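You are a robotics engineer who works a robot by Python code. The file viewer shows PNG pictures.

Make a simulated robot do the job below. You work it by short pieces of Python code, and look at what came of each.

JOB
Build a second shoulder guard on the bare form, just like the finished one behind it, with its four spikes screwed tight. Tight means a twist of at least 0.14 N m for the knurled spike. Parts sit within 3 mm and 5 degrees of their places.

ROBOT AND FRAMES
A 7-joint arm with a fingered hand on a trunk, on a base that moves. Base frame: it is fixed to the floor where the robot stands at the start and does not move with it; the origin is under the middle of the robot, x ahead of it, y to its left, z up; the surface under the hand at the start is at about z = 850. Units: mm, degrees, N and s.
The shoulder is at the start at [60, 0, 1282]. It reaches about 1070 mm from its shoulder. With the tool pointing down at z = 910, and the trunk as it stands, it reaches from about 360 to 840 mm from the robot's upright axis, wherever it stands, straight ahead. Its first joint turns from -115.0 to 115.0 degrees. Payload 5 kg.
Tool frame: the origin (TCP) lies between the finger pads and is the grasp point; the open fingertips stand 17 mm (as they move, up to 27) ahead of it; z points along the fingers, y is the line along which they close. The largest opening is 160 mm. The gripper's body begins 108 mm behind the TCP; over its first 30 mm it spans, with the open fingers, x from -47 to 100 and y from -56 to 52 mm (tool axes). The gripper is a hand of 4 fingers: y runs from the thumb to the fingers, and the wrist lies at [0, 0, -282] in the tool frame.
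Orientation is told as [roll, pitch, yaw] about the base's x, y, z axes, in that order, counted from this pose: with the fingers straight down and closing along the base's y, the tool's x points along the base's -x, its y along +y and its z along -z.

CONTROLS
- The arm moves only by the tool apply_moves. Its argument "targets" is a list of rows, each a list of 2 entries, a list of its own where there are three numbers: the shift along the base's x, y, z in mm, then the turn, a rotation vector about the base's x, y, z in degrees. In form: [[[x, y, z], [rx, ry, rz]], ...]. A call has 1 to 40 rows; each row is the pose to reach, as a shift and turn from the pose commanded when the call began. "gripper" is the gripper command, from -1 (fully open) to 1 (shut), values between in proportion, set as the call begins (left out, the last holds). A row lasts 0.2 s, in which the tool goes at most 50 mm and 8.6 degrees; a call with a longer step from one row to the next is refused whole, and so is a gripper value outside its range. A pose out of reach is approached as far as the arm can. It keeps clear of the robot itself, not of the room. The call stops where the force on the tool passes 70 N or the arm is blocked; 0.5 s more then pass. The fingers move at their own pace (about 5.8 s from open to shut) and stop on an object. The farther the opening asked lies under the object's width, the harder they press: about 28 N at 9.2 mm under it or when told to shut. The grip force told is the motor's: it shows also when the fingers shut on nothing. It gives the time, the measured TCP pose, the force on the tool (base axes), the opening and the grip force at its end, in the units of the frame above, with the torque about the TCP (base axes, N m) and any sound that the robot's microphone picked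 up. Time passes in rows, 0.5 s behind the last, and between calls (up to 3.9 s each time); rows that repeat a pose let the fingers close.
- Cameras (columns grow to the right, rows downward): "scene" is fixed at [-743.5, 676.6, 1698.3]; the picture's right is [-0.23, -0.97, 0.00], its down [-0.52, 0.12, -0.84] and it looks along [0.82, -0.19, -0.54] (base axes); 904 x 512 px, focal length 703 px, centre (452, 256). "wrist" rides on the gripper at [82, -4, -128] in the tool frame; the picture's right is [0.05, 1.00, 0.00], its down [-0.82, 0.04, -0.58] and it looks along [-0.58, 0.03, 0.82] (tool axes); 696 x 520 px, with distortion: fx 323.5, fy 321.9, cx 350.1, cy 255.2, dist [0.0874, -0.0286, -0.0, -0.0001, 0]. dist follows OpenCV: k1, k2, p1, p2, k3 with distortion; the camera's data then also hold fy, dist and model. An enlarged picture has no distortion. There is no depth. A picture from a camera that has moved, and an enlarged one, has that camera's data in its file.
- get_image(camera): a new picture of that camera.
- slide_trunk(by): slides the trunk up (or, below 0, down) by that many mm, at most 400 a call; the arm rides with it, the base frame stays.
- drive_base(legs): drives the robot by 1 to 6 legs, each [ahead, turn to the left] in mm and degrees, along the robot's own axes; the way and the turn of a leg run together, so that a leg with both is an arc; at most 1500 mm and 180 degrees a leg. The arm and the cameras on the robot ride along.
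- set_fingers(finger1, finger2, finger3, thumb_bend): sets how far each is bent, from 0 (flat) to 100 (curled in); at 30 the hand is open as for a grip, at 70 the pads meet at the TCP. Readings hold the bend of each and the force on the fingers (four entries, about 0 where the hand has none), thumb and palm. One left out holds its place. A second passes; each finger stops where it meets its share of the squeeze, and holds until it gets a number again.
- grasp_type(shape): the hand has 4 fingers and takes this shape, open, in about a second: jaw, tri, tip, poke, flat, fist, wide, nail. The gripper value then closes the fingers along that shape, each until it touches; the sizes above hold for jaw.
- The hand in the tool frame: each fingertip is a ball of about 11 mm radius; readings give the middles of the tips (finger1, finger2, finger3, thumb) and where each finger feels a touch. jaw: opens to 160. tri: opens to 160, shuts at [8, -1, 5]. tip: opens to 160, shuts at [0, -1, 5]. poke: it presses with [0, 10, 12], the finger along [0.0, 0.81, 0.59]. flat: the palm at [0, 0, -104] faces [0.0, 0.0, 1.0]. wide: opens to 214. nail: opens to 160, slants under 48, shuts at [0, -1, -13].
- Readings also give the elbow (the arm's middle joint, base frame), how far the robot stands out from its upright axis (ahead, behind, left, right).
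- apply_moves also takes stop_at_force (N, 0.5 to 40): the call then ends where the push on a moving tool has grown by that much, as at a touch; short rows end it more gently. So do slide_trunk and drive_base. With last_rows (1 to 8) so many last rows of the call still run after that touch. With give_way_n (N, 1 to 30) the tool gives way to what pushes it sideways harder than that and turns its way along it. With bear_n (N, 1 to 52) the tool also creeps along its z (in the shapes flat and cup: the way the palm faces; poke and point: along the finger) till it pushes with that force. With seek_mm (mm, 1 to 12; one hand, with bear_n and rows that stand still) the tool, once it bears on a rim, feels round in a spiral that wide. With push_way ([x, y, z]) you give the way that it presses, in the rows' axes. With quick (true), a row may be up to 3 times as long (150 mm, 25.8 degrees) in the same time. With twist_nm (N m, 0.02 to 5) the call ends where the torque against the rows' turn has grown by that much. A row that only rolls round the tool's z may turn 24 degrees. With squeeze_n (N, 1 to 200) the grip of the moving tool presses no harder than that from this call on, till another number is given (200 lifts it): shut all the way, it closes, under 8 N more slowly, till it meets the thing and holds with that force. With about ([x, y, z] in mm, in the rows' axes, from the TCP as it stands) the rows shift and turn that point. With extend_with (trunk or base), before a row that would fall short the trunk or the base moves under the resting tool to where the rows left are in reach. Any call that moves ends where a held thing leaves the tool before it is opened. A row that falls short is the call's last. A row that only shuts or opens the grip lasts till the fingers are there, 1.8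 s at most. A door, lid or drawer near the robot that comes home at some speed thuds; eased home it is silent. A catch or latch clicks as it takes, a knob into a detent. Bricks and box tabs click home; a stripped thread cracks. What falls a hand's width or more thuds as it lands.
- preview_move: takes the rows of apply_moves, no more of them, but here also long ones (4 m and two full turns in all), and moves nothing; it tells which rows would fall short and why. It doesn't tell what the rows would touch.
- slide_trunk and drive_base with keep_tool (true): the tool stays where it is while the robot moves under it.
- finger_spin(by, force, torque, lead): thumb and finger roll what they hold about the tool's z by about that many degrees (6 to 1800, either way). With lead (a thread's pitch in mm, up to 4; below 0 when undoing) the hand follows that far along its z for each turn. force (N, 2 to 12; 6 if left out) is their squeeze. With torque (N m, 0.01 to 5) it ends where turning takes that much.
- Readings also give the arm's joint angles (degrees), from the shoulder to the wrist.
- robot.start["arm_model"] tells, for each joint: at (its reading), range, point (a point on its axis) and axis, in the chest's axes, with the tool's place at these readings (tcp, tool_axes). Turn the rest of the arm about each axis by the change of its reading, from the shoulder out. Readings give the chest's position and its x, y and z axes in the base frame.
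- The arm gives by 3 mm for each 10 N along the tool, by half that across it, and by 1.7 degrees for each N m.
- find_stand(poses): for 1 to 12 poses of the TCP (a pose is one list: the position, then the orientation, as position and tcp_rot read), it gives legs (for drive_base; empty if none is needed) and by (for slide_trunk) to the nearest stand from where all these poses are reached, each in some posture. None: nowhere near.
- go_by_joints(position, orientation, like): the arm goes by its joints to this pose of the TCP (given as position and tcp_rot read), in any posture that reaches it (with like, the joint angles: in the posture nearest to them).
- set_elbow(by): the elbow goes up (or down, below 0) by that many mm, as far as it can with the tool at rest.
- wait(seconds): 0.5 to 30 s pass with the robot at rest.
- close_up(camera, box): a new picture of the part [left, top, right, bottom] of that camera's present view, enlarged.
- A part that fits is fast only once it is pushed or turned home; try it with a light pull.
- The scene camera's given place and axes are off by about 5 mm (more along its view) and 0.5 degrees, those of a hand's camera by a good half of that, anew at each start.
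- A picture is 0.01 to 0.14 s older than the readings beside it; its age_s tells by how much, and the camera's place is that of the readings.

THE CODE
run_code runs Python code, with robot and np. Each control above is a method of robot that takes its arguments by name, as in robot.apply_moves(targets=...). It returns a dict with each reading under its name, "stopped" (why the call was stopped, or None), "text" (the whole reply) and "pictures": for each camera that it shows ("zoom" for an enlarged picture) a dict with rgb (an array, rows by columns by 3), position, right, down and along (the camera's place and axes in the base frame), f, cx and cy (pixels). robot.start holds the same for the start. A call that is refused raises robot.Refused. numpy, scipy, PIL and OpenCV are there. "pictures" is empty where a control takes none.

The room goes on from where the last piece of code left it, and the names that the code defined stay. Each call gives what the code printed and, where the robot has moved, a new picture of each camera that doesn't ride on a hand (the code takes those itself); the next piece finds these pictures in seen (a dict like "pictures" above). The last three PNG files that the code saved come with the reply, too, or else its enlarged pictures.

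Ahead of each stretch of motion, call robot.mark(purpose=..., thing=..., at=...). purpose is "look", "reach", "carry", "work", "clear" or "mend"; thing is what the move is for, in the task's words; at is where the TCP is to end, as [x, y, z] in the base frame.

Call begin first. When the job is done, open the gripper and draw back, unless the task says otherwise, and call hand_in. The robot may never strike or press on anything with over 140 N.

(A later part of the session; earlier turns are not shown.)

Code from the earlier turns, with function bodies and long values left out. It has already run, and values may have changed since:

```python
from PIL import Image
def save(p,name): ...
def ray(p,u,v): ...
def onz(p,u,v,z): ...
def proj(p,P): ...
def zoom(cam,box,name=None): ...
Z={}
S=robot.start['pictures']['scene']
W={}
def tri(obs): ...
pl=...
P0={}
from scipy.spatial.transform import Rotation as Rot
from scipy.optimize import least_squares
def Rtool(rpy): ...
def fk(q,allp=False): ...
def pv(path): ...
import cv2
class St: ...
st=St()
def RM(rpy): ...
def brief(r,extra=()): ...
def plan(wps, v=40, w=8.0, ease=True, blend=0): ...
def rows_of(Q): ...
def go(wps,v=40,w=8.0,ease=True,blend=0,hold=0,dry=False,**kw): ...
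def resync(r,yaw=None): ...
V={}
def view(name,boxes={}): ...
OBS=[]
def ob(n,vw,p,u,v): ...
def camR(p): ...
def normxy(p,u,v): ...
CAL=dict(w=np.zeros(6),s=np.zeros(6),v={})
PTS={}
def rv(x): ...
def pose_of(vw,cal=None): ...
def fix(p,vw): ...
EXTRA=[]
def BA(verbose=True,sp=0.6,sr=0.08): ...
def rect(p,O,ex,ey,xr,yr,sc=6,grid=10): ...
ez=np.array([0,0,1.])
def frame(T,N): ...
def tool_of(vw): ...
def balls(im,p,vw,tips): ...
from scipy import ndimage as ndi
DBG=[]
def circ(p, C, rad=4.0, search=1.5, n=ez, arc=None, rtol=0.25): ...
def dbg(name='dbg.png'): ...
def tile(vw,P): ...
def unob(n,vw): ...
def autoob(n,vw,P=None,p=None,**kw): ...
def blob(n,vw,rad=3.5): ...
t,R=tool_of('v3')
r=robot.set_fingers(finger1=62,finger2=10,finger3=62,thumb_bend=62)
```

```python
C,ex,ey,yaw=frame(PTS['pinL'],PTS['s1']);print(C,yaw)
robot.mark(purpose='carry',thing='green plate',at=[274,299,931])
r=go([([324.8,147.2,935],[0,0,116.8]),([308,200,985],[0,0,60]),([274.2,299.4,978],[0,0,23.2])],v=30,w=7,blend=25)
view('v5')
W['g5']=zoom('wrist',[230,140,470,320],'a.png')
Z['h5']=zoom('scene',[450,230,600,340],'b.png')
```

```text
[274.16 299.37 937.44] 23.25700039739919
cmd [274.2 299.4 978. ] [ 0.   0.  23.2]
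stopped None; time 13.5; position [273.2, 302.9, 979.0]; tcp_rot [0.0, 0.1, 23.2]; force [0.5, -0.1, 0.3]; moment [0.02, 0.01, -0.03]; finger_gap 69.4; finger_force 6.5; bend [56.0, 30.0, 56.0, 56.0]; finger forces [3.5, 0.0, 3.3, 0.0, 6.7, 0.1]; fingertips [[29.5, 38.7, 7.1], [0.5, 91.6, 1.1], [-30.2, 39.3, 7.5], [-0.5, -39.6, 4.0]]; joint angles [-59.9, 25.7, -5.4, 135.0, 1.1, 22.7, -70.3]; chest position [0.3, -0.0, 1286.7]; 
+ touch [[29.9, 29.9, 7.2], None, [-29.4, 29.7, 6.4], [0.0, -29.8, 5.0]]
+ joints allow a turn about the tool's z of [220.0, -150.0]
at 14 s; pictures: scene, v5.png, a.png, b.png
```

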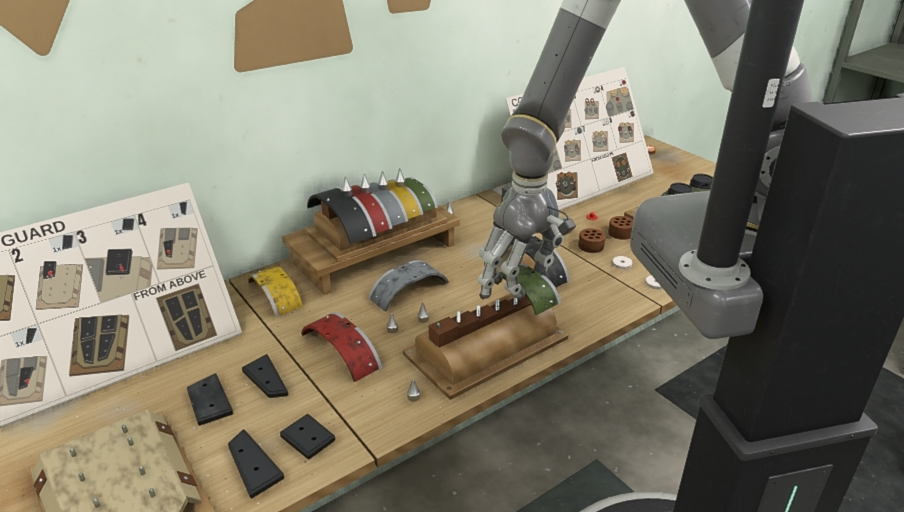

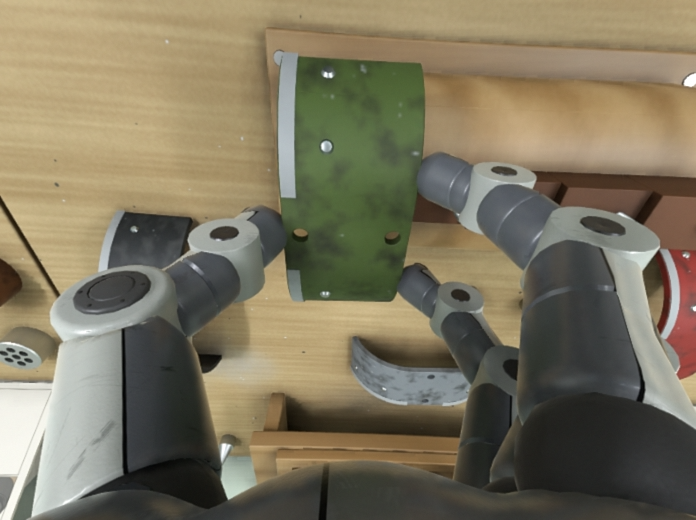

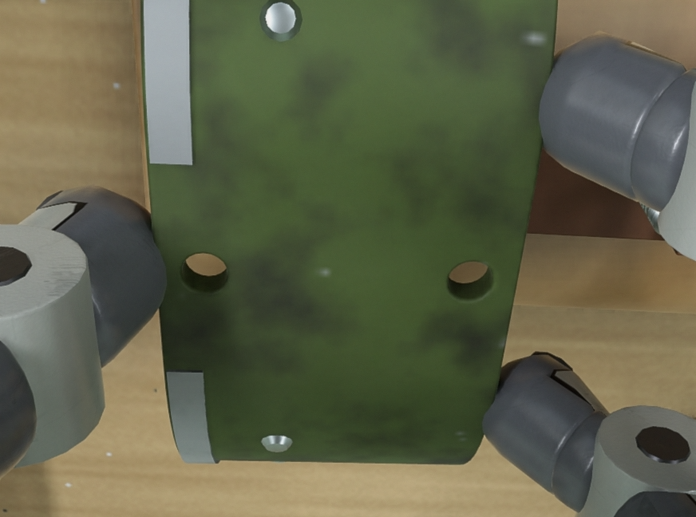

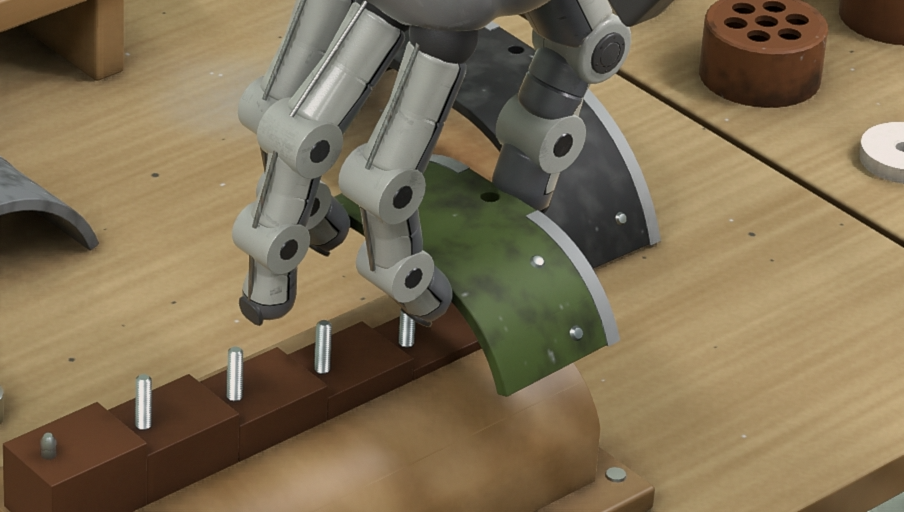

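```python
for k in V:
    t,R=tool_of(k);r_=V[k]['r'];p,Rf=fk(r_['joint angles'])
    print(k,'cmd',V[k]['cmd'][0],'cam',t-V[k]['cmd'][0],'read',np.array(r_['position'])-V[k]['cmd'][0],'fk',p+np.array(r_['chest position'])-V[k]['cmd'][0],r_['robot x, y, heading'])
ZT=849.7
def specks(p,zt=ZT,maxd=520):
    im=p['rgb'].astype(float);out=[]
    H,Wd=im.shape[:2];c=onz(p,Wd/2,H/2,zt);L=np.linalg.norm(c-p['position'])
    if ray(p,Wd/2,H/2)[1][2]>-0.3 or L>maxd*1.3: return out
    s=p['f']/((c-p['position'])@p['along'])*0.8
    lg=np.log(im+8);ch=lg[...,2]-lg[...,0]    # specks are grey on orange wood
    d=ndi.gaussian_filter(ch,s)-ndi.gaussian_filter(ch,3*s)
    sm=ndi.gaussian_filter(ch,max(1,s/2))
    mx=(d==ndi.maximum_filter(d,int(4*s)+1))&(d>0.06)
    th=np.linspace(0,2*np.pi,24,endpoint=False)
    for v,u in zip(*np.nonzero(mx)):
        R_=5*s
        if min(u,v,Wd-1-u,H-1-v)<R_+1: continue
        ring=ndi.map_coordinates(sm,[v+R_*np.sin(th),u+R_*np.cos(th)],order=1)
        if ring.max()>-0.25 or np.ptp(ring)>0.16: continue
        k=int(4*s);w=sm[v-k:v+k+1,u-k:u+k+1]-np.median(ring);w=np.clip(w-w.max()*.45,0,None);cy,cx=ndi.center_of_mass(w)
        uu,vv=u-k+cx,v-k+cy;P=onz(p,uu,vv,zt)
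        if np.linalg.norm(P-p['position'])<maxd: out.append((P,p,uu,vv))
    return out
SP={}
def find_specks(vw):
    L=[]
    for t in V[vw]['tiles']:
        for x in specks(fix(t,vw)):
            if all(np.linalg.norm(x[0]-y[0])>1.5 for y in L): L.append(x)
    SP[vw]=L
for vw in ('v0','v1','v2','v3','v5'): find_specks(vw);print(vw,len(SP[vw]))
for x in SP['v5']:
    print(x[0],[(vw,np.round(x[0]-y[0],2)[:2].tolist()) for vw in ('v0','v1','v2','v3') for y in SP[vw] if np.linalg.norm(x[0]-y[0])<5])
W['r5']=zoom('wrist',[500,130,696,277],'a.png')
W['c5']=zoom('wrist',[230,0,390,120],'b.png')
save(tile('v2',np.array([228,225,860.])),'c.png')
```

```text
v0 cmd [ 529.1   31.  1130.7] cam [ 2.1  -0.12 -0.7 ] read [0. 0. 0.] fk [ 1.51 -0.91 -4.68] [2.2, -0.9, -0.1]
v1 cmd [ 395.  105. 1045.] cam [ 1.4  -2.74 -2.01] read [ 1.3 -3.  -2.2] fk [ 0.76 -3.55 -6.56] [2.2, -0.9, -0.1]
v2 cmd [325.3 147.8 945. ] cam [ 0.94  0.45 -0.22] read [-0.2  0.2  0.6] fk [-0.13 -0.03 -4.47] [2.2, -0.9, -0.1]
v3 cmd [324.8 147.2 890.6] cam [ 0.02  1.55 -1.21] read [ 0.1  1.5 -0.5] fk [-0.14  1.25 -5.82] [2.2, -0.9, -0.1]
v4 cmd [324.8 147.2 890.6] cam [ 0.08  1.57 -0.66] read [0.1 1.5 0. ] fk [ 0.1   0.83 -5.3 ] [2.2, -0.9, -0.1]
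v5 cmd [274.2 299.4 978. ] cam [0.35 4.14 1.58] read [-1.   3.5  1. ] fk [-0.69  3.14 -3.73] [2.2, -0.9, -0.1]
v0 23
v1 36
v2 20
v3 13
v5 24
[262.64 168.55 849.7 ] [('v2', [-0.17, 0.75]), ('v3', [-0.12, 0.81])]
[212.09 308.35 849.7 ] []
[225.23 284.38 849.7 ] []
[226.52 322.46 849.7 ] []
[232.7  325.78 849.7 ] []
[381.66 104.6  849.7 ] []
[403.53 105.16 849.7 ] [('v1', [-0.12, -0.68]), ('v2', [-0.09, -0.69]), ('v3', [-0.08, -0.7])]
[416.74 109.88 849.7 ] [('v1', [-0.02, -0.77]), ('v2', [0.02, -0.79]), ('v3', [0.05, -0.81])]
[397.57 160.57 849.7 ] [('v1', [0.31, -0.45]), ('v2', [0.35, -0.46]), ('v3', [0.39, -0.42])]
[300.36 226.2  849.7 ] [('v2', [0.49, 0.63])]
[313.92 212.39 849.7 ] []
[315.   251.72 849.7 ] [('v2', [0.78, 0.62]), ('v3', [0.8, 0.73])]
[360.82 198.5  849.7 ] [('v1', [0.52, -0.03]), ('v2', [0.5, 0.02]), ('v3', [0.58, 0.06])]
[499.25  77.7  849.7 ] [('v0', [0.21, -1.67]), ('v1', [0.06, -1.56])]
[452.33 293.3  849.7 ] [('v0', [1.82, -0.36]), ('v1', [1.72, -0.45]), ('v2', [1.71, -0.44])]
[474.39 284.22 849.7 ] [('v0', [1.89, -0.57]), ('v1', [1.73, -0.67])]
[386.55 406.43 849.7 ] []
[498.81 265.92 849.7 ] []
[530.49 273.65 849.7 ] []
[547.57 239.18 849.7 ] []
[502.24 332.35 849.7 ] [('v0', [2.52, -0.53]), ('v1', [2.33, -0.7]), ('v2', [2.3, -0.69])]
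[629.25 347.44 849.7 ] []
[517.77 361.36 849.7 ] [('v1', [2.57, -0.74]), ('v2', [2.57, -0.72])]
[383.83 570.72 849.7 ] []
at 14 s; pictures: a.png, b.png, c.png
```

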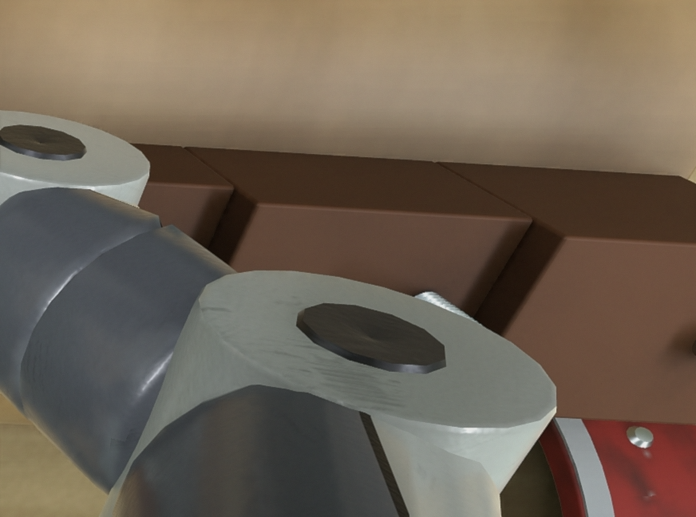

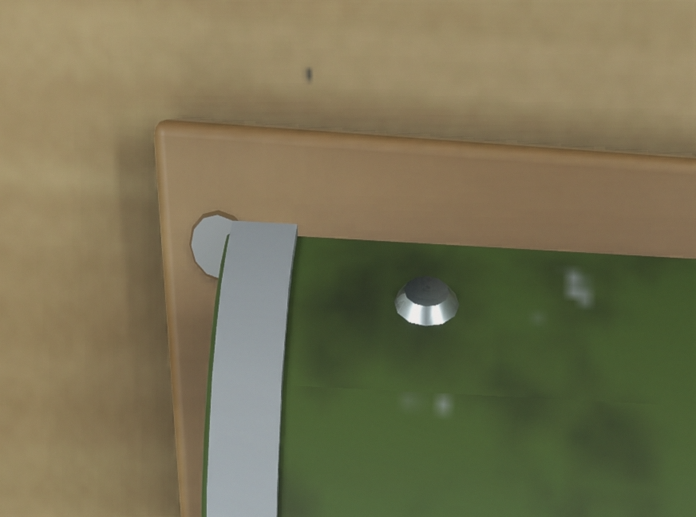

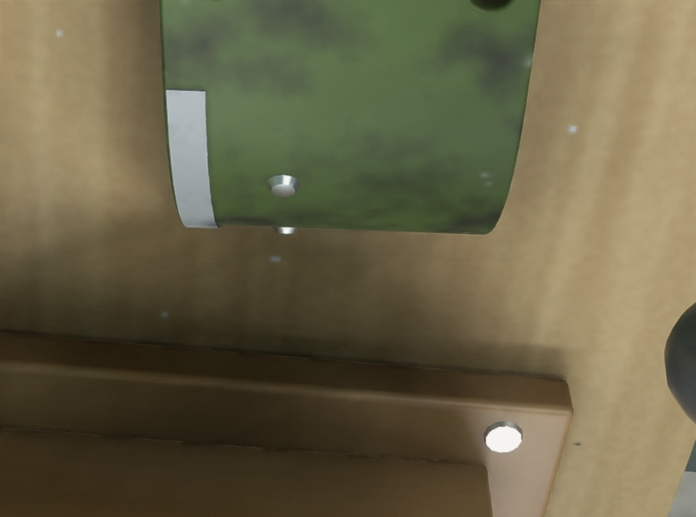

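```python
import time
V['S']=dict(full=S,tiles=[zoom('scene',[x,y,x+150,y+85]) for y in (190,260,330,400) for x in (230,360,490) if not (y==400 and x==490)])
def find_specks(vw):
    L=[]
    for t in V[vw]['tiles']:
        for x in specks(fix(t,vw),maxd=2000 if vw=='S' else 520):
            if all(np.linalg.norm(x[0]-y[0])>1.5 for y in L): L.append(x)
    SP[vw]=L
NT=[100]
def add_specks(vw,tol=3.0):
    find_specks(vw);OBS[:]=[o for o in OBS if not(o[1]==vw and o[0][0]=='t')];m=0
    for P,p,u,v in SP[vw]:
        c=sorted((np.linalg.norm((Q-P)[:2]),n) for n,Q in PTS.items() if n[0]=='t')
        if c and c[0][0]<tol:
            if len(c)>1 and c[1][0]<tol: continue
            n=c[0][1];m+=1
        else: n='t%d'%NT[0];NT[0]+=1;PTS[n]=P
        ob(n,vw,p,u,v)
    print(vw,len(SP[vw]),'matched',m)
for n in [n for n in PTS if n[0]=='t']: del PTS[n]
OBS[:]=[o for o in OBS if o[0][0]!='t']
for vw in ('v2','v1','v3','v0','v5','S'): add_specks(vw)
t0=time.time();BA(['gT','gN','pinL','s1','c0f','c0n','c1n','c2n'],sp=0.7,sr=0.12);print(time.time()-t0)
Z['p5']=zoom('scene',[500,262,580,315],'a.png')
Z['fh']=zoom('scene',[422,298,502,350],'b.png')
```

```text
v2 20 matched 0
v1 36 matched 15
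v3 13 matched 13
v0 23 matched 15
v5 24 matched 12
S 54 matched 11
cost 49.8 n 399 w [ 0.77 -0.32  0.37  0.11  0.18  0.16] +- [0.51 1.61 2.23 0.07 0.1  0.12] 
s [-1.22 -0.97 -3.43  0.18  0.01  0.08] +- [2.99 2.68 3.36 0.07 0.12 0.09]
v0 [ 0.11  0.07  0.32  0.03 -0.04 -0.1 ]
v1 [-0.36  0.29  0.1  -0.04  0.07 -0.04]
v2 [-0.21  0.2   0.29  0.03  0.07 -0.01]
v3 [ 0.44 -0.27 -0.22  0.06 -0.04 -0.07]
v5 [ 0.02 -0.32 -0.53 -0.06  0.08  0.38]
outlier v1 t107 [-0.5  -6.09]
outlier v1 t108 [-2.25 -8.13]
outlier v2 t108 [-1.09  3.02]
table 849.282283763757
c0f [301.6  276.85 920.77] [0.66 0.66 2.73]
c0n [272.29 264.23 920.75] [0.67 0.67 2.73]
c1n [247.21 323.42 927.04] [0.78 0.75 2.73]
c2n [230.05 364.02 933.32] [0.86 0.81 2.73]
gN [305.63 138.28 885.91] [0.54 0.54 2.74]
gT [344.96 157.95 885.91] [0.54 0.52 2.74]
pinL [283.37 279.51 930.32] [0.69 0.69 2.73]
s1 [265.97 320.16 943.86] [0.75 0.75 2.73]
0.7053396701812744
at 14 s; pictures: a.png, b.png
```

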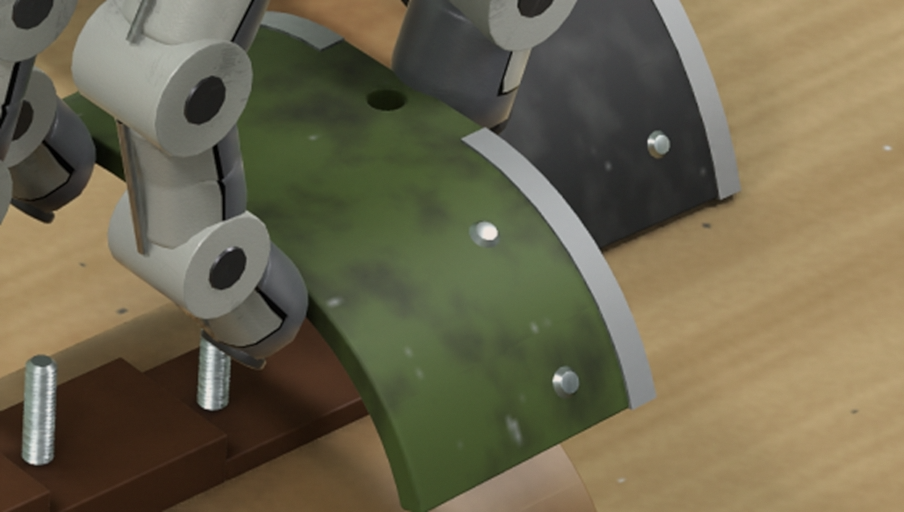

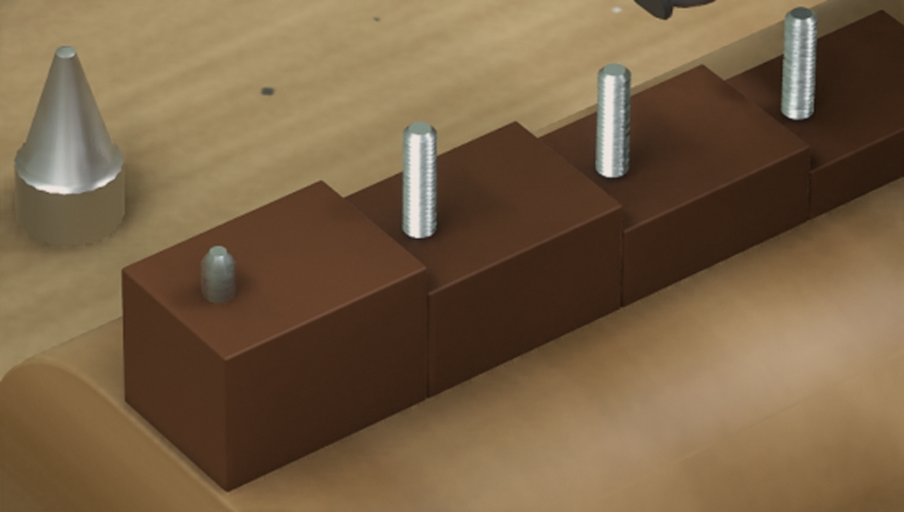

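```python
unob('t107','v1');unob('t108','v1')
ob('c3n','S',Z['fh'],621.5,208.5);ob('c3n','v5',W['r5'],257,204)
ob('c4n','S',Z['fh'],427,269);ob('c4n','v5',W['r5'],565,237)
ob('d3n','S',Z['fh'],622.5,232);ob('d3n','v5',W['r5'],234,186)
ob('d4n','S',Z['fh'],428,294.5);ob('d4n','v5',W['r5'],532,219)
ob('h5T','S',Z['p5'],386.5,99.5);ob('h5T','v5',W['g5'],205,272.5)
ob('h5r','S',Z['p5'],487,231.5);ob('h5r','v5',W['g5'],280.5,18.5)
BA(['h5T','h5r','c3n','c4n','d3n','d4n','pinL','s1'],sp=0.7,sr=0.2)
def held(vw,uvT,uvN,p,zT=None):
    p=fix(p,vw);t,R=tool_of(vw);z=t[2]-3
    a,_=circ(p,onz(p,*uvT,z),rad=3.85);b,_=circ(p,onz(p,*uvN,z),rad=3.85)
    A,B=onz(p,*a,z),onz(p,*b,z);k=44/np.linalg.norm(A-B);o=p['position']
    return o+(A-o)*k,o+(B-o)*k,a,b
A,B,a_,b_=held('v5',(205,272.5),(470,280),W['g5']);print(A,B,frame(A,B))
fh=fix(Z['fh'],'S');hs=(PTS['c4n'][2]-PTS['c0n'][2])/4;print('step',hs)
for n,uv,z in [('s2',(801,12),PTS['s1'][2]+6.3),('s3',(614.5,69.5),PTS['s1'][2]+12.6),('s4',(420.5,127.5),PTS['s1'][2]+18.9),('pinH',(218,250.5),PTS['pinL'][2]+25.2)]:
    P=onz(fh,*uv,z);d=(P-PTS['pinL'])[:2];print(n,P,np.linalg.norm(d),np.degrees(np.arctan2(-d[0],d[1])))
print(frame(PTS['c0n'],PTS['c4n']))
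dbg()
```

```text
cost 22.1 n 419 w [ 0.67 -0.54  0.45  0.08  0.17  0.15] +- [0.52 1.61 2.24 0.1  0.12 0.14] 
s [-2.01 -1.54 -3.89  0.16  0.03  0.08] +- [3.   2.67 3.42 0.07 0.12 0.09]
v0 [ 0.13  0.02  0.25  0.05 -0.04 -0.13]
v1 [-0.35  0.46  0.11 -0.06  0.08 -0.08]
v2 [-0.16  0.17  0.4   0.01  0.09 -0.02]
v3 [ 0.43 -0.33 -0.15  0.05 -0.04 -0.07]
v5 [-0.05 -0.36 -0.69 -0.05  0.05  0.4 ]
table 849.0985246190066
c3n [213.36 404.86 939.13] [0.87 0.87 2.75]
c4n [196.04 445.19 945.68] [0.95 0.95 2.74]
d3n [213.27 404.14 933.23] [0.87 0.86 2.75]
d4n [196.18 444.72 939.48] [0.95 0.94 2.75]
h5T [282.26 282.68 975.56] [0.85 0.61 2.8 ]
h5r [240.06 277.14 972.26] [0.71 0.64 2.78]
pinL [283.48 279.57 930.2 ] [0.69 0.7  2.75]
s1 [266.07 320.26 943.76] [0.76 0.76 2.74]
[282.84 282.63 974.9 ] [264.59 322.67 974.9 ] (array([273.71, 302.65, 974.9 ]), array([ 0.91,  0.41, -0.  ]), array([-0.41,  0.91,  0.  ]), np.float64(24.50582957163419))
step 6.265502137915888
s2 [249.14 360.81 950.06] 88.20293175904187 22.917025295194453
s3 [231.5  401.4  956.36] 132.46105833301664 23.107407382028846
s4 [214.39 441.81 962.66] 176.33963716338036 23.066324144349906
pinH [197.14 482.47 955.4 ] 220.5139108770923 23.051679690436398
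(array([234.22, 354.74, 933.15]), array([ 0.92,  0.39, -0.  ]), array([-0.39,  0.92,  0.  ]), np.float64(22.880710923891144))
at 14 s; pictures: dbg.png
```

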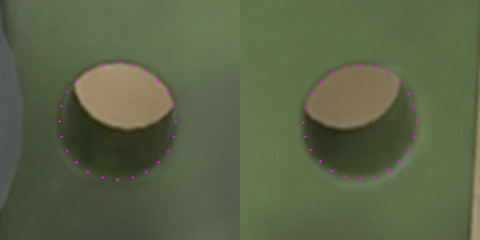

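```python
FY=23.06;fs=np.array([-np.sin(np.radians(FY)),np.cos(np.radians(FY)),0]);fn=np.cross(fs,ez)
def surf(i,u,y):
    R_=46.5+7.3*i;a=np.clip(np.abs(u)-24,0,None)/R_
    return np.stack([np.sign(u)*(np.minimum(np.abs(u),24)+R_*np.sin(a)),y+0*u,-R_*(1-np.cos(a))],-1)
def mosaic(vw,P):
    # colours of 3D points from the best tile of a view
    sh=P.shape[:-1];P=P.reshape(-1,3);best=np.full(len(P),0.);out=np.zeros((len(P),3))
    for t in V[vw]['tiles']:
        q=fix(t,vw);uv=proj(q,P);H,Wd=t['rgb'].shape[:2];m=np.min([uv[:,0],Wd-1-uv[:,0],uv[:,1],H-1-uv[:,1]],0);k=m>0
        if k.any():
            w=m[k]**2;best[k]+=w
            for c in range(3): out[k,c]+=w*ndi.map_coordinates(t['rgb'][...,c].astype(float),[uv[k,1],uv[k,0]],order=1)
    return (out/np.maximum(best,1e-9)[:,None]).reshape(sh+(3,))
def plate_pose(i,ref,Cr,Rr,vw,C0,R0_,show=None):
    sc=5;us=np.arange(-75,75,1/sc);ys=np.arange(-29,29,1/sc);U,Y=np.meshgrid(us,ys);L=surf(i,U,Y)
    def tex(v,C,R):
        im=mosaic(v,C+L@R.T);g=np.log(im.mean(-1)+10);return im,(ndi.gaussian_filter(g,1.2)-ndi.gaussian_filter(g,12)).astype(np.float32)
    ia,a=tex(ref,Cr,Rr);C,R=C0.copy(),R0_.copy();cam=fix(dict(f=1000.,cx=0,cy=0),vw);camr=fix(dict(f=1000.,cx=0,cy=0),ref)
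    for it in range(3):
        ib,b=tex(vw,C,R);M=[];h=20;s=14 if it==0 else 5
        bp=np.pad(b,s)
        for r_ in range(h,len(ys)-h,15):
            for c_ in range(h,len(us)-h,15):
                u,y=us[c_],ys[r_];l=surf(i,u,y);nrm=np.cross(surf(i,u+.1,y)-l,[0,1,0]);nrm/=np.linalg.norm(nrm)
                d=cam['position']-(C+R@l);d2=camr['position']-(Cr+Rr@l)
                if (R@nrm)@d/np.linalg.norm(d)<0.4 or (Rr@nrm)@d2/np.linalg.norm(d2)<0.4: continue
                if abs(u)<11 and abs(abs(y)-22)<11: continue
                T=a[r_-h:r_+h+1,c_-h:c_+h+1];gy,gx=np.gradient(T);G=np.array([[(gx*gx).mean(),(gx*gy).mean()],[(gx*gy).mean(),(gy*gy).mean()]])
                ev=np.linalg.eigvalsh(G)
                if ev[0]<0.08*ev[1]: continue
                m=cv2.matchTemplate(bp[r_-h:r_+h+1+2*s,c_-h:c_+h+1+2*s],T,cv2.TM_CCOEFF_NORMED);j,k=np.unravel_index(m.argmax(),m.shape)
                if m.max()<0.75 or min(j,k)==0 or max(j,k)==2*s: continue
                dj=.5*(m[j-1,k]-m[j+1,k])/(m[j-1,k]-2*m[j,k]+m[j+1,k]);dk=.5*(m[j,k-1]-m[j,k+1])/(m[j,k-1]-2*m[j,k]+m[j,k+1])
                M.append((l,proj(cam,C+R@surf(i,u+(k+dk-s)/sc,y+(j+dj-s)/sc))[0]))
        Lm=np.array([m[0] for m in M]);uv=np.array([m[1] for m in M])
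        so=least_squares(lambda x:np.r_[(proj(cam,C+x[:3]+Lm@(rv(x[3:])@R).T)-uv).ravel()/0.5,(C+x[:3]-C0)/3,Rot.from_matrix(rv(x[3:])@R@R0_.T).as_rotvec(degrees=True)/3],np.zeros(6),loss='cauchy')
        C=C+so.x[:3];R=rv(so.x[3:])@R
    print('patches',len(M),'median res',round(float(np.median(np.abs(so.fun))),2),'C',C,'rpy',Rot.from_matrix(R).as_euler('xyz',degrees=True))
    if show: Image.fromarray(np.vstack([ia,ib]).astype(np.uint8)).save(show)
    return C,R
def ride(a,b,C,R):
    oa,Ra=pose_of(a);ob_,Rb=pose_of(b);D=Rb@Ra.T;return ob_+D@(C-oa),D@R
Cg,ex,ey,_=frame(PTS['gT'],PTS['gN']);Rg=np.c_[ex,ey,ez]
C0,R0_=ride('v3','v5',Cg,Rg);print(C0,Rot.from_matrix(R0_).as_euler('xyz',degrees=True))
C5,R5=plate_pose(0,'v3',Cg,Rg,'v5',C0,R0_,'a.png')
print(C5-22*R5[:,1],C5+22*R5[:,1])
```

```text
[273.61 303.61 975.27] [-0.18  0.16 23.29]
patches 448 median res 0.58 C [273.73 302.78 974.81] rpy [-1.46  0.76 23.5 ]
[282.5  282.62 975.38] [264.95 322.95 974.25]
at 14 s; pictures: a.png
```

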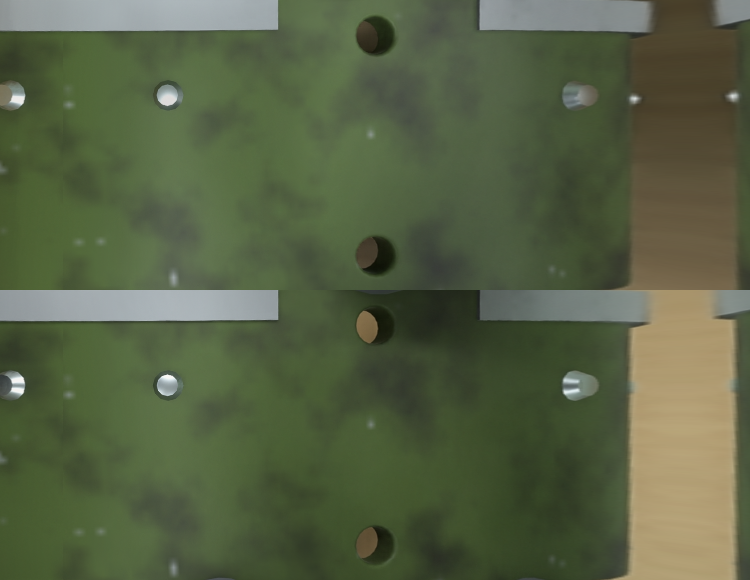

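```python
TH=5.8
def tool_fixed(vw):
    t,R=tool_of(vw);o0,Rc0=pose_of(vw,dict(w=CAL['w'],s=CAL['s'],v={}));o1,Rc1=pose_of(vw);D=Rc1@Rc0.T
    return o1+D@(t-o0),D@R
def cmd_for(vw,C,R,Cd,Rd):
    t,_=tool_fixed(vw);D=Rd@R.T;p0,rpy0=V[vw]['cmd']
    a=(Rot.from_matrix(D)*RM(rpy0)).as_euler('xyz',degrees=True);a[2]+=360*round((rpy0[2]-a[2])/360)
    return p0+(Cd+D@(t-C)-t),a
def stud(k):  # 0 = low pin, 1..4 studs, 5 = high pin; top centre
    b=(PTS['pinL']+PTS['s1'])/2+fs*(44*k-22);b[2]=PTS['pinL'][2]+(0 if k==0 else 4*6.28) if k in(0,5) else PTS['s1'][2]+6.28*(k-1);return b
seat=lambda i:PTS['c0n'][2]+6.28*i
Rd=RM([4,0,FY]).as_matrix();Cd=stud(1)+[0,0,2+TH/2]-Rd@[0,22,-TH/2]
tg=cmd_for('v5',C5,R5,Cd,Rd);print(Cd,tg)
r=go([tg],v=15,w=3)
view('v6');add_specks('v6',4);BA([],sp=0.7,sr=0.2)
C6,R6=plate_pose(0,'v3',Cg,Rg,'v6',*ride('v5','v6',C5,R5))
def report(C,R,i):
    for y,k in((-22,i),(22,i+1)):
        h=C+R@[0,y,-TH/2];d=h-stud(k);print('hole',k,'off n,s: %.2f %.2f'%(d@fn,d@fs),'bottom over top %.1f, over seat %.1f'%(d[2]-TH/2,h[2]-TH/2-seat(i)))
report(C6,R6,0)
Z['p6']=zoom('scene',[465,265,575,330],'a.png');print(proj(fix(Z['p6'],'S'),C6-22*R6[:,1]))
```

```text
[274.84 299.77 950.01] (array([275.42, 296.01, 953.24]), array([ 5.47, -0.72, 22.69]))
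cmd [275.42 296.01 953.24] [ 5.47 -0.72 22.69]
stopped None; time 14.8; position [278.1, 297.0, 954.5]; tcp_rot [5.5, -0.9, 22.5]; force [-0.2, 0.8, 0.3]; moment [0.03, -0.03, -0.03]; finger_gap 69.4; finger_force 6.6; bend [56.0, 30.0, 56.0, 56.0]; finger forces [3.4, 0.1, 3.3, 0.0, 6.7, 0.0]; fingertips [[29.5, 38.7, 7.1], [0.5, 91.6, 1.1], [-30.2, 39.3, 7.5], [-0.5, -39.6, 4.0]]; joint angles [-46.2, 28.7, 4.6, 137.8, 8.9, 12.2, -77.1]; chest position [0.1, 0.1, 1286.7]; 
+ touch [[29.0, 30.4, 6.9], None, [-30.0, 30.4, 6.6], [-0.5, -29.8, 4.4]]
+ joints allow a turn about the tool's z of [320.0, -160.0]
v6 24 matched 21
cost 62.9 n 491 w [ 0.76 -1.22  0.98  0.09  0.16  0.12] +- [0.5  1.57 2.22 0.09 0.11 0.13] 
s [-1.15 -0.7  -2.25  0.17  0.02  0.09] +- [2.87 2.56 3.24 0.06 0.11 0.09]
v0 [ 0.18 -0.14  0.3   0.06 -0.08 -0.14]
v1 [-0.29  0.49  0.12 -0.07  0.07 -0.09]
v2 [-0.16  0.13  0.48 -0.    0.09 -0.02]
v3 [ 0.45 -0.36 -0.03  0.03 -0.03 -0.08]
v5 [ 0.18 -0.87 -0.28 -0.01  0.08  0.42]
v6 [-0.36  0.68 -0.64 -0.07 -0.02  0.02]
outlier v5 t151 [ 3.76 -2.22]
outlier v5 t152 [ 3.55 -4.69]
outlier v6 t152 [-2.42  3.41]
table 848.5355068939792
patches 459 median res 0.63 C [277.28 297.32 949.46] rpy [ 3.84 -0.16 22.44]
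hole 0 off n,s: 1.13 -2.57 bottom over top 12.7, over seat 22.2
hole 1 off n,s: 1.60 -2.67 bottom over top 2.1, over seat 25.2
[[565.16 140.79]]
at 15 s; pictures: scene, v6.png, a.png
```

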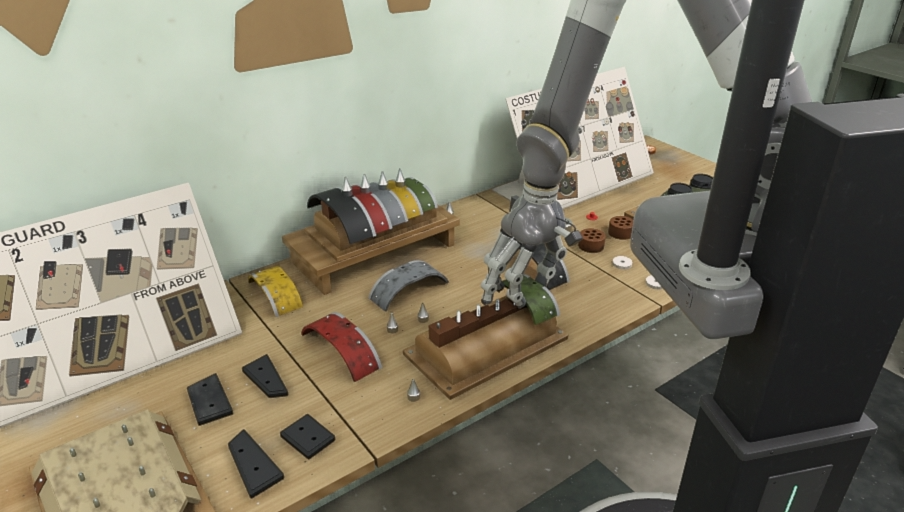

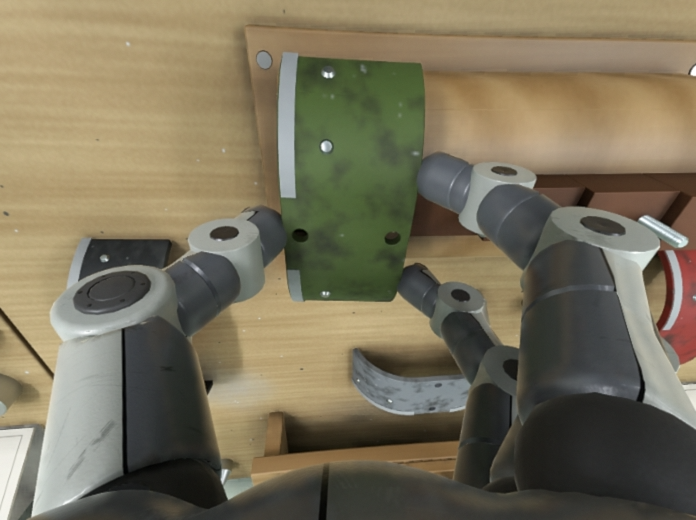

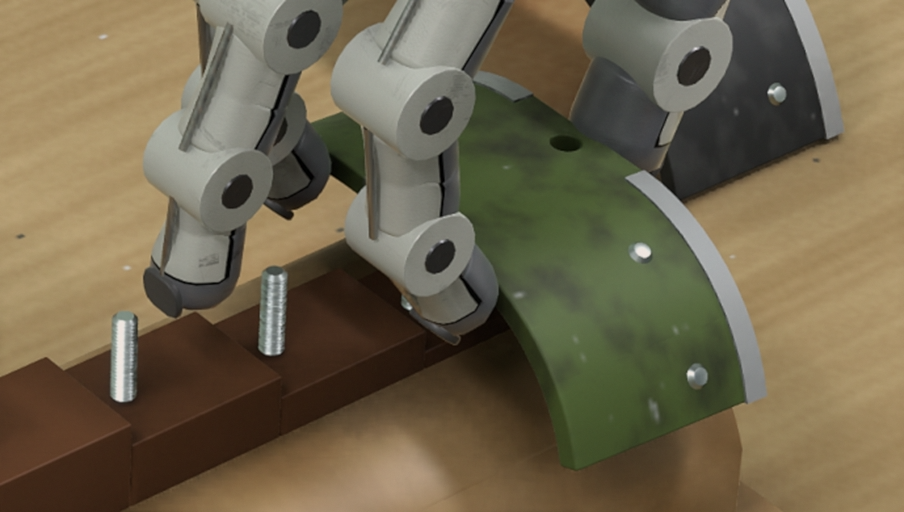

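```python
for n in ('t151','t152'):
    OBS[:]=[o for o in OBS if o[0]!=n]
BAD={'t151','t152'}
_add=add_specks
def add_specks(vw,tol=4):
    _add(vw,tol);OBS[:]=[o for o in OBS if o[0] not in BAD]
def marks(p,vw,pts,name):
    q=fix(p,vw);im=p['rgb'].copy()
    for n,P in pts.items():
        u,v=proj(q,P)[0]
        if 0<u<im.shape[1] and 0<v<im.shape[0]: cv2.circle(im,(int(round(u)),int(round(v))),1,(0,255,255),-1);print(n,round(u,1),round(v,1),end='; ')
    Image.fromarray(im).save(name)
BA([],sp=0.7,sr=0.2)
W['r6']=zoom('wrist',[530,150,696,274]);FP={n:PTS[n] for n in PTS if n[0] in 'cd'};FP.update({'stud%d'%k:stud(k) for k in range(6)})
marks(W['r6'],'v6',FP,'a.png')
W['q6']=zoom('wrist',[370,180,500,278]);marks(W['q6'],'v6',FP,'b.png')
```

```text
cost 23.8 n 481 w [ 0.84 -1.23  1.1   0.1   0.16  0.12] +- [0.5  1.58 2.22 0.09 0.11 0.13] 
s [-1.12 -0.54 -2.28  0.17  0.02  0.08] +- [2.87 2.57 3.25 0.06 0.11 0.09]
v0 [ 0.17 -0.16  0.26  0.05 -0.07 -0.13]
v1 [-0.26  0.43  0.1  -0.05  0.08 -0.08]
v2 [-0.16  0.16  0.45  0.01  0.1  -0.02]
v3 [ 0.44 -0.35 -0.07  0.05 -0.02 -0.08]
v5 [ 0.26 -0.89 -0.74 -0.03  0.04  0.4 ]
v6 [-0.46  0.74 -0.08 -0.07  0.05  0.01]
table 848.3738172694071
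c3n 280.5 179.3; c4n 656.7 201.0; d3n 244.7 155.7; d4n 608.2 177.9; stud3 235.3 366.7; stud4 623.5 390.1; c1f 185.7 295.6; c1n 231.8 19.0; c2f 598.1 320.2; c2n 690.0 46.7; stud1 142.0 251.1; stud2 614.1 279.5;
at 15 s; pictures: a.png, b.png
```

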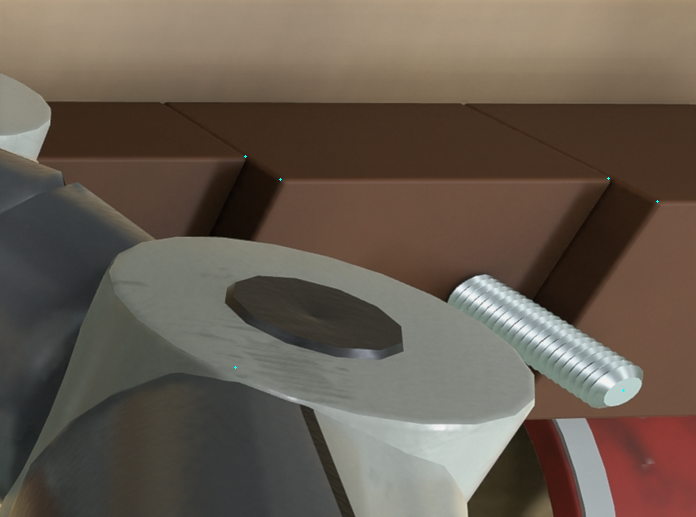

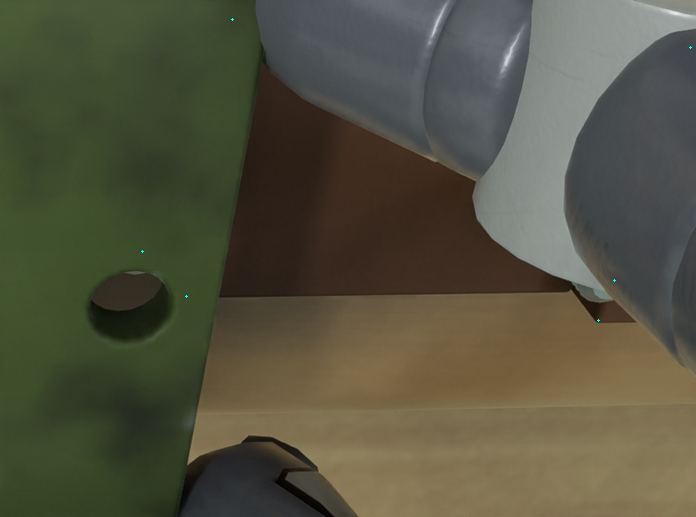

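```python
def gref():
    Cg,ex,ey,_=frame(PTS['gT'],PTS['gN']);return Cg,np.c_[ex,ey,ez]
C6,R6=plate_pose(0,'v3',*gref(),'v6',C6,R6);report(C6,R6,0)
Rd=RM([4,0,FY]).as_matrix();Cd=stud(1)+[0,0,1+TH/2]-Rd@[0,22,-TH/2]
r=go([cmd_for('v6',C6,R6,Cd,Rd)],v=4,w=3)
view('v7');add_specks('v7');BA([],sp=0.7,sr=0.2)
C7,R7=plate_pose(0,'v3',*gref(),'v7',*ride('v6','v7',C6,R6));report(C7,R7,0)
W['q7']=zoom('wrist',[370,180,500,278]);marks(W['q7'],'v7',FP,'b.png')
```

```text
patches 456 median res 0.61 C [276.62 297.42 949.21] rpy [ 3.84 -0.1  22.44]
hole 0 off n,s: 0.67 -2.31 bottom over top 12.6, over seat 22.1
hole 1 off n,s: 1.14 -2.41 bottom over top 2.0, over seat 25.1
cmd [273.66 297.88 952.21] [ 5.63 -0.62 23.31]
stopped None; time 15.5; position [274.9, 298.2, 952.4]; tcp_rot [5.7, -0.5, 23.5]; force [-0.7, 0.5, -0.3]; moment [0.01, 0.01, -0.01]; finger_gap 69.4; finger_force 6.3; bend [56.0, 30.0, 56.0, 56.0]; finger forces [3.4, 0.0, 3.3, 0.0, 6.6, 0.0]; fingertips [[29.5, 38.7, 7.1], [0.5, 91.6, 1.1], [-30.2, 39.3, 7.5], [-0.5, -39.6, 4.0]]; joint angles [-45.2, 29.0, 5.5, 137.6, 8.7, 12.4, -78.1]; chest position [0.6, -0.2, 1286.7]; 
+ touch [[30.4, 29.5, 7.4], None, [-30.2, 29.6, 6.7], [-0.6, -30.4, 4.5]]
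+ joints allow a turn about the tool's z of [320.0, -160.0]
v7 27 matched 26
cost 57.2 n 553 w [ 0.9  -1.55  1.36  0.11  0.16  0.12] +- [0.48 1.56 2.22 0.08 0.1  0.12] 
s [-0.86 -0.12 -1.44  0.18  0.02  0.08] +- [2.75 2.53 3.13 0.06 0.11 0.08]
v1 [-0.21  0.44  0.09 -0.06  0.07 -0.08]
v2 [-0.16  0.16  0.46  0.01  0.1  -0.02]
v3 [ 0.45 -0.37 -0.04  0.05 -0.03 -0.08]
v5 [ 0.46 -1.07 -0.79 -0.03  0.03  0.4 ]
v6 [-0.26  0.55  0.11 -0.06  0.06  0.01]
v7 [-0.46  0.36 -0.17  0.01  0.03  0.01]
outlier v6 t204 [ 2.42 -8.4 ]
outlier v7 t204 [-2.58  7.3 ]
table 848.0441492942896
patches 450 median res 0.59 C [275.42 297.86 947.29] rpy [ 4.28  0.14 23.5 ]
hole 0 off n,s: 0.14 -1.15 bottom over top 10.8, over seat 20.4
hole 1 off n,s: -0.19 -1.28 bottom over top 0.6, over seat 23.7
c1f 175.3 317.3; c1n 225.9 41.6; c2f 586.2 346.4; c2n 681.7 75.4; stud1 134.6 273.4; stud2 605.4 307.2;
at 15 s; pictures: scene, v7.png, b.png
```

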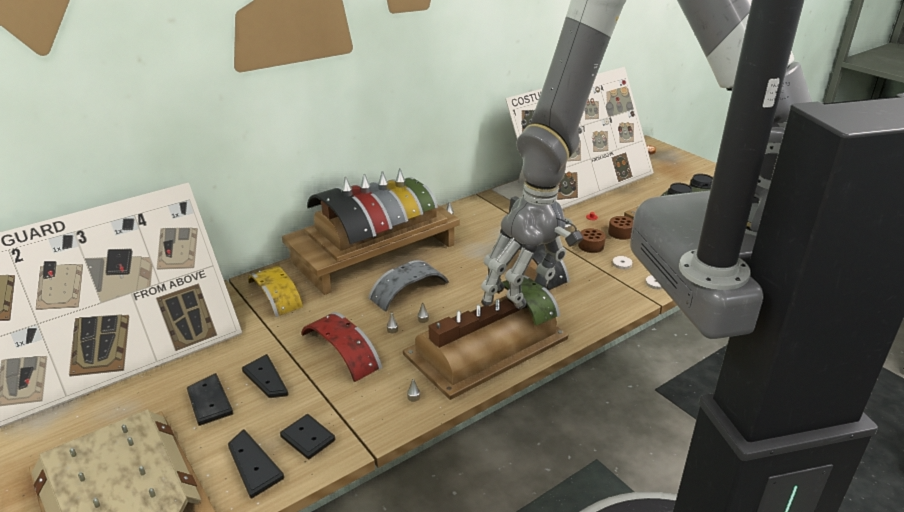

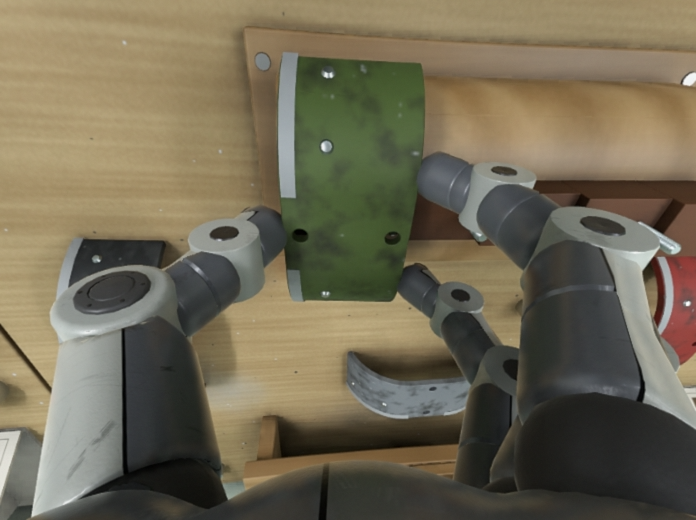

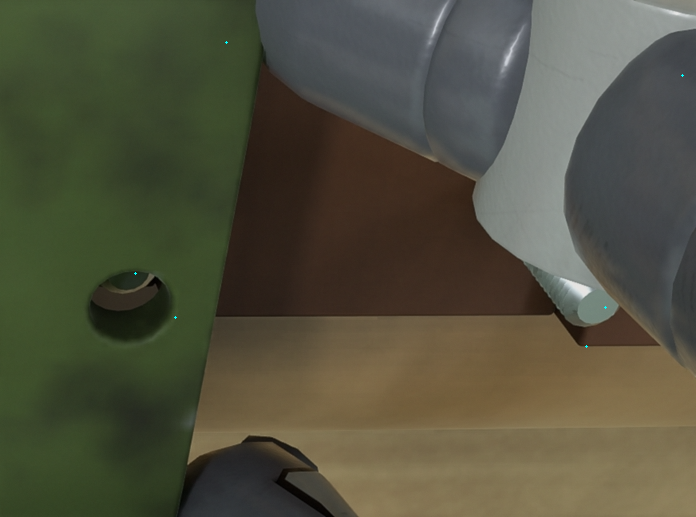

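```python
BAD.add('t204');OBS[:]=[o for o in OBS if o[0] not in BAD]
r=go([(st.p+[0,0,-14],st.rpy)],v=2,ease=False,stop_at_force=4)
view('v8')
W['q8']=zoom('wrist',[260,170,440,305],'b.png')
```

```text
cmd [273.66 297.88 938.21] [ 5.63 -0.62 23.31]
stopped None; time 17.2; position [273.6, 300.1, 939.2]; tcp_rot [5.7, -0.5, 23.5]; force [0.4, -1.3, 1.6]; moment [-0.04, 0.01, -0.04]; finger_gap 69.4; finger_force 6.4; bend [56.0, 30.0, 56.0, 56.0]; finger forces [3.3, 0.0, 3.3, 0.0, 7.5, 0.1]; fingertips [[29.5, 38.7, 7.1], [0.5, 91.6, 1.1], [-30.0, 38.7, 7.9], [-0.5, -39.6, 4.0]]; joint angles [-45.2, 31.5, 5.9, 137.1, 9.2, 10.1, -77.4]; chest position [0.2, -0.2, 1286.7]; 
+ touch [[30.0, 29.5, 6.9], None, [-30.2, 29.8, 6.8], [0.1, -30.5, 5.6]]
+ joints allow a turn about the tool's z of [320.0, -160.0]
at 17 s; pictures: scene, v8.png, b.png
```

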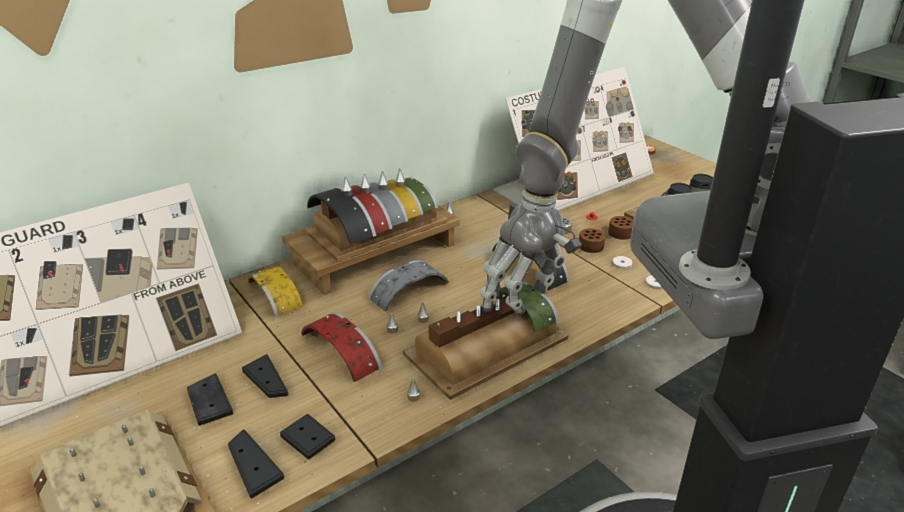

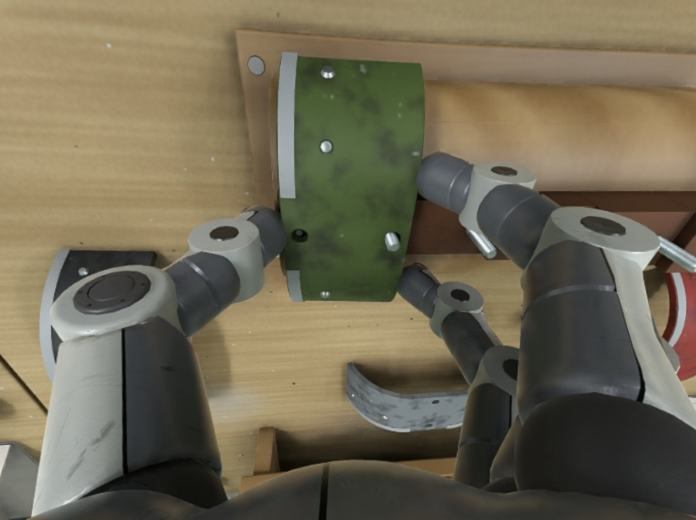

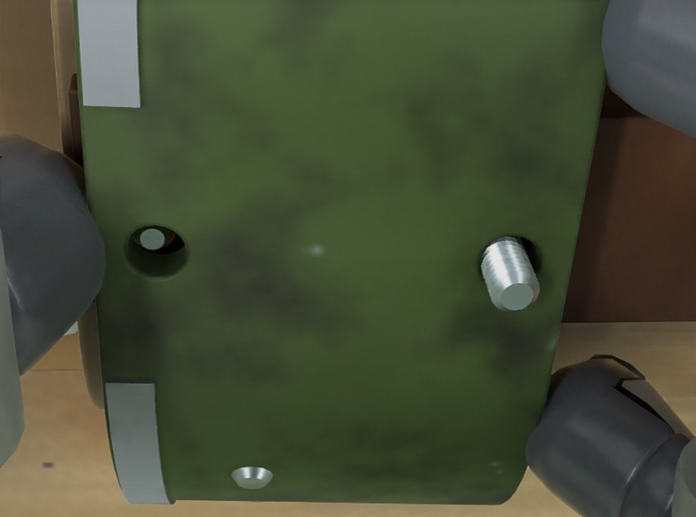

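```python
robot.mark(purpose='clear',thing='green plate',at=[274,298,1000])
r=robot.set_fingers(finger1=50,finger3=50,thumb_bend=50);st.last=r;brief(r)
view('v9')
W['q9']=zoom('wrist',[260,170,440,305],'b.png')
# the other plates from the calibrated scene camera
BA([],sp=0.7,sr=0.2);ZT=np.median([PTS[n][2] for n in PTS if n[0]=='t' and sum(o[0]==n for o in OBS)>1])
order=['green','yellow','gray','red','black']
for i,n in enumerate(order):
    k,a,b,_=pl[n];z=PTS['gT'][2]+(PTS['kT'][2]-PTS['gT'][2])*i/4;q=fix(Z[k],'S');A=onz(q,*a,z);B=onz(q,*b,z);C,_,_,yaw=frame(A,B);P0[n]=(C,yaw,A,B);print(n,C,yaw,np.linalg.norm(A-B),C@fn,C@fs)
q=fix(Z['yr'],'S');print('back edge n',[onz(q,u,v,ZT)@fn for u,v in [(108,91),(340,14)]],[onz(fix(Z['m2'],'S'),u,v,ZT)@fn for u,v in [(590,331),(860,253)]])
print('card foot',onz(q,156,297,ZT)@np.c_[fn,fs],'stand foot',onz(q,470,150,ZT)@np.c_[fn,fs])
```

```text
stopped None; time 18.4; position [273.8, 299.6, 938.7]; tcp_rot [5.7, -0.4, 23.5]; force [0.2, -2.3, -1.3]; moment [-0.05, -0.04, -0.01]; finger_gap 92.2; finger_force 0.9; bend [50.0, 25.0, 50.0, 47.0]; finger forces [0.0, 2.1, 0.0, 0.1, 0.1, 0.0]; fingertips [[29.6, 50.4, 6.5], [0.1, 97.7, 1.1], [-30.3, 50.3, 7.0], [-0.8, -52.8, 4.1]]; joint angles [-45.1, 31.5, 6.0, 137.1, 9.2, 10.0, -77.4]; chest position [0.4, -0.2, 1286.7]; 
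+ mean force [0.26, -0.63, 0.09]
+ touch [None, [-1.0, 107.5, 3.0], None, None]
cost 24.9 n 548 w [ 0.91 -1.58  1.39  0.11  0.15  0.12] +- [0.48 1.57 2.23 0.08 0.1  0.12] 
s [-0.96 -0.08 -1.44  0.18  0.03  0.08] +- [2.75 2.54 3.13 0.06 0.11 0.08]
v1 [-0.2   0.44  0.09 -0.05  0.07 -0.08]
v2 [-0.16  0.16  0.47  0.01  0.1  -0.02]
v3 [ 0.45 -0.37 -0.03  0.05 -0.02 -0.08]
v5 [ 0.47 -1.1  -0.8  -0.03  0.03  0.4 ]
v6 [-0.25  0.48 -0.13 -0.07  0.03  0.01]
v7 [-0.5   0.44  0.06 -0.01  0.06 -0.  ]
table 848.0351055893158
green [325.53 147.44 884.6 ] 116.59139345642798 43.91236718292326 357.2667951332989 8.146725835230514
yellow [504.95 764.17 889.96] -159.37794508845693 44.11744014209176 763.9255300049415 505.3171480153759
gray [454.12 488.39 895.31] 115.37722789366549 44.330083545991556 609.1380566138729 271.49077867558634
red [291.4  648.92 900.67] 28.842606934972896 43.87779765422204 522.2893144843276 482.92535658466585
black [486.87 212.99 906.02] 21.608400681667913 43.897243691380744 531.3958966339591 5.267431260492706
back edge n [np.float64(876.3636406013703), np.float64(873.1723593311933)] [np.float64(882.3512195879133), np.float64(873.105336065584)]
card foot [681.82 610.61] stand foot [702.63 421.47]
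at 18 s; pictures: scene, v9.png, b.png
```

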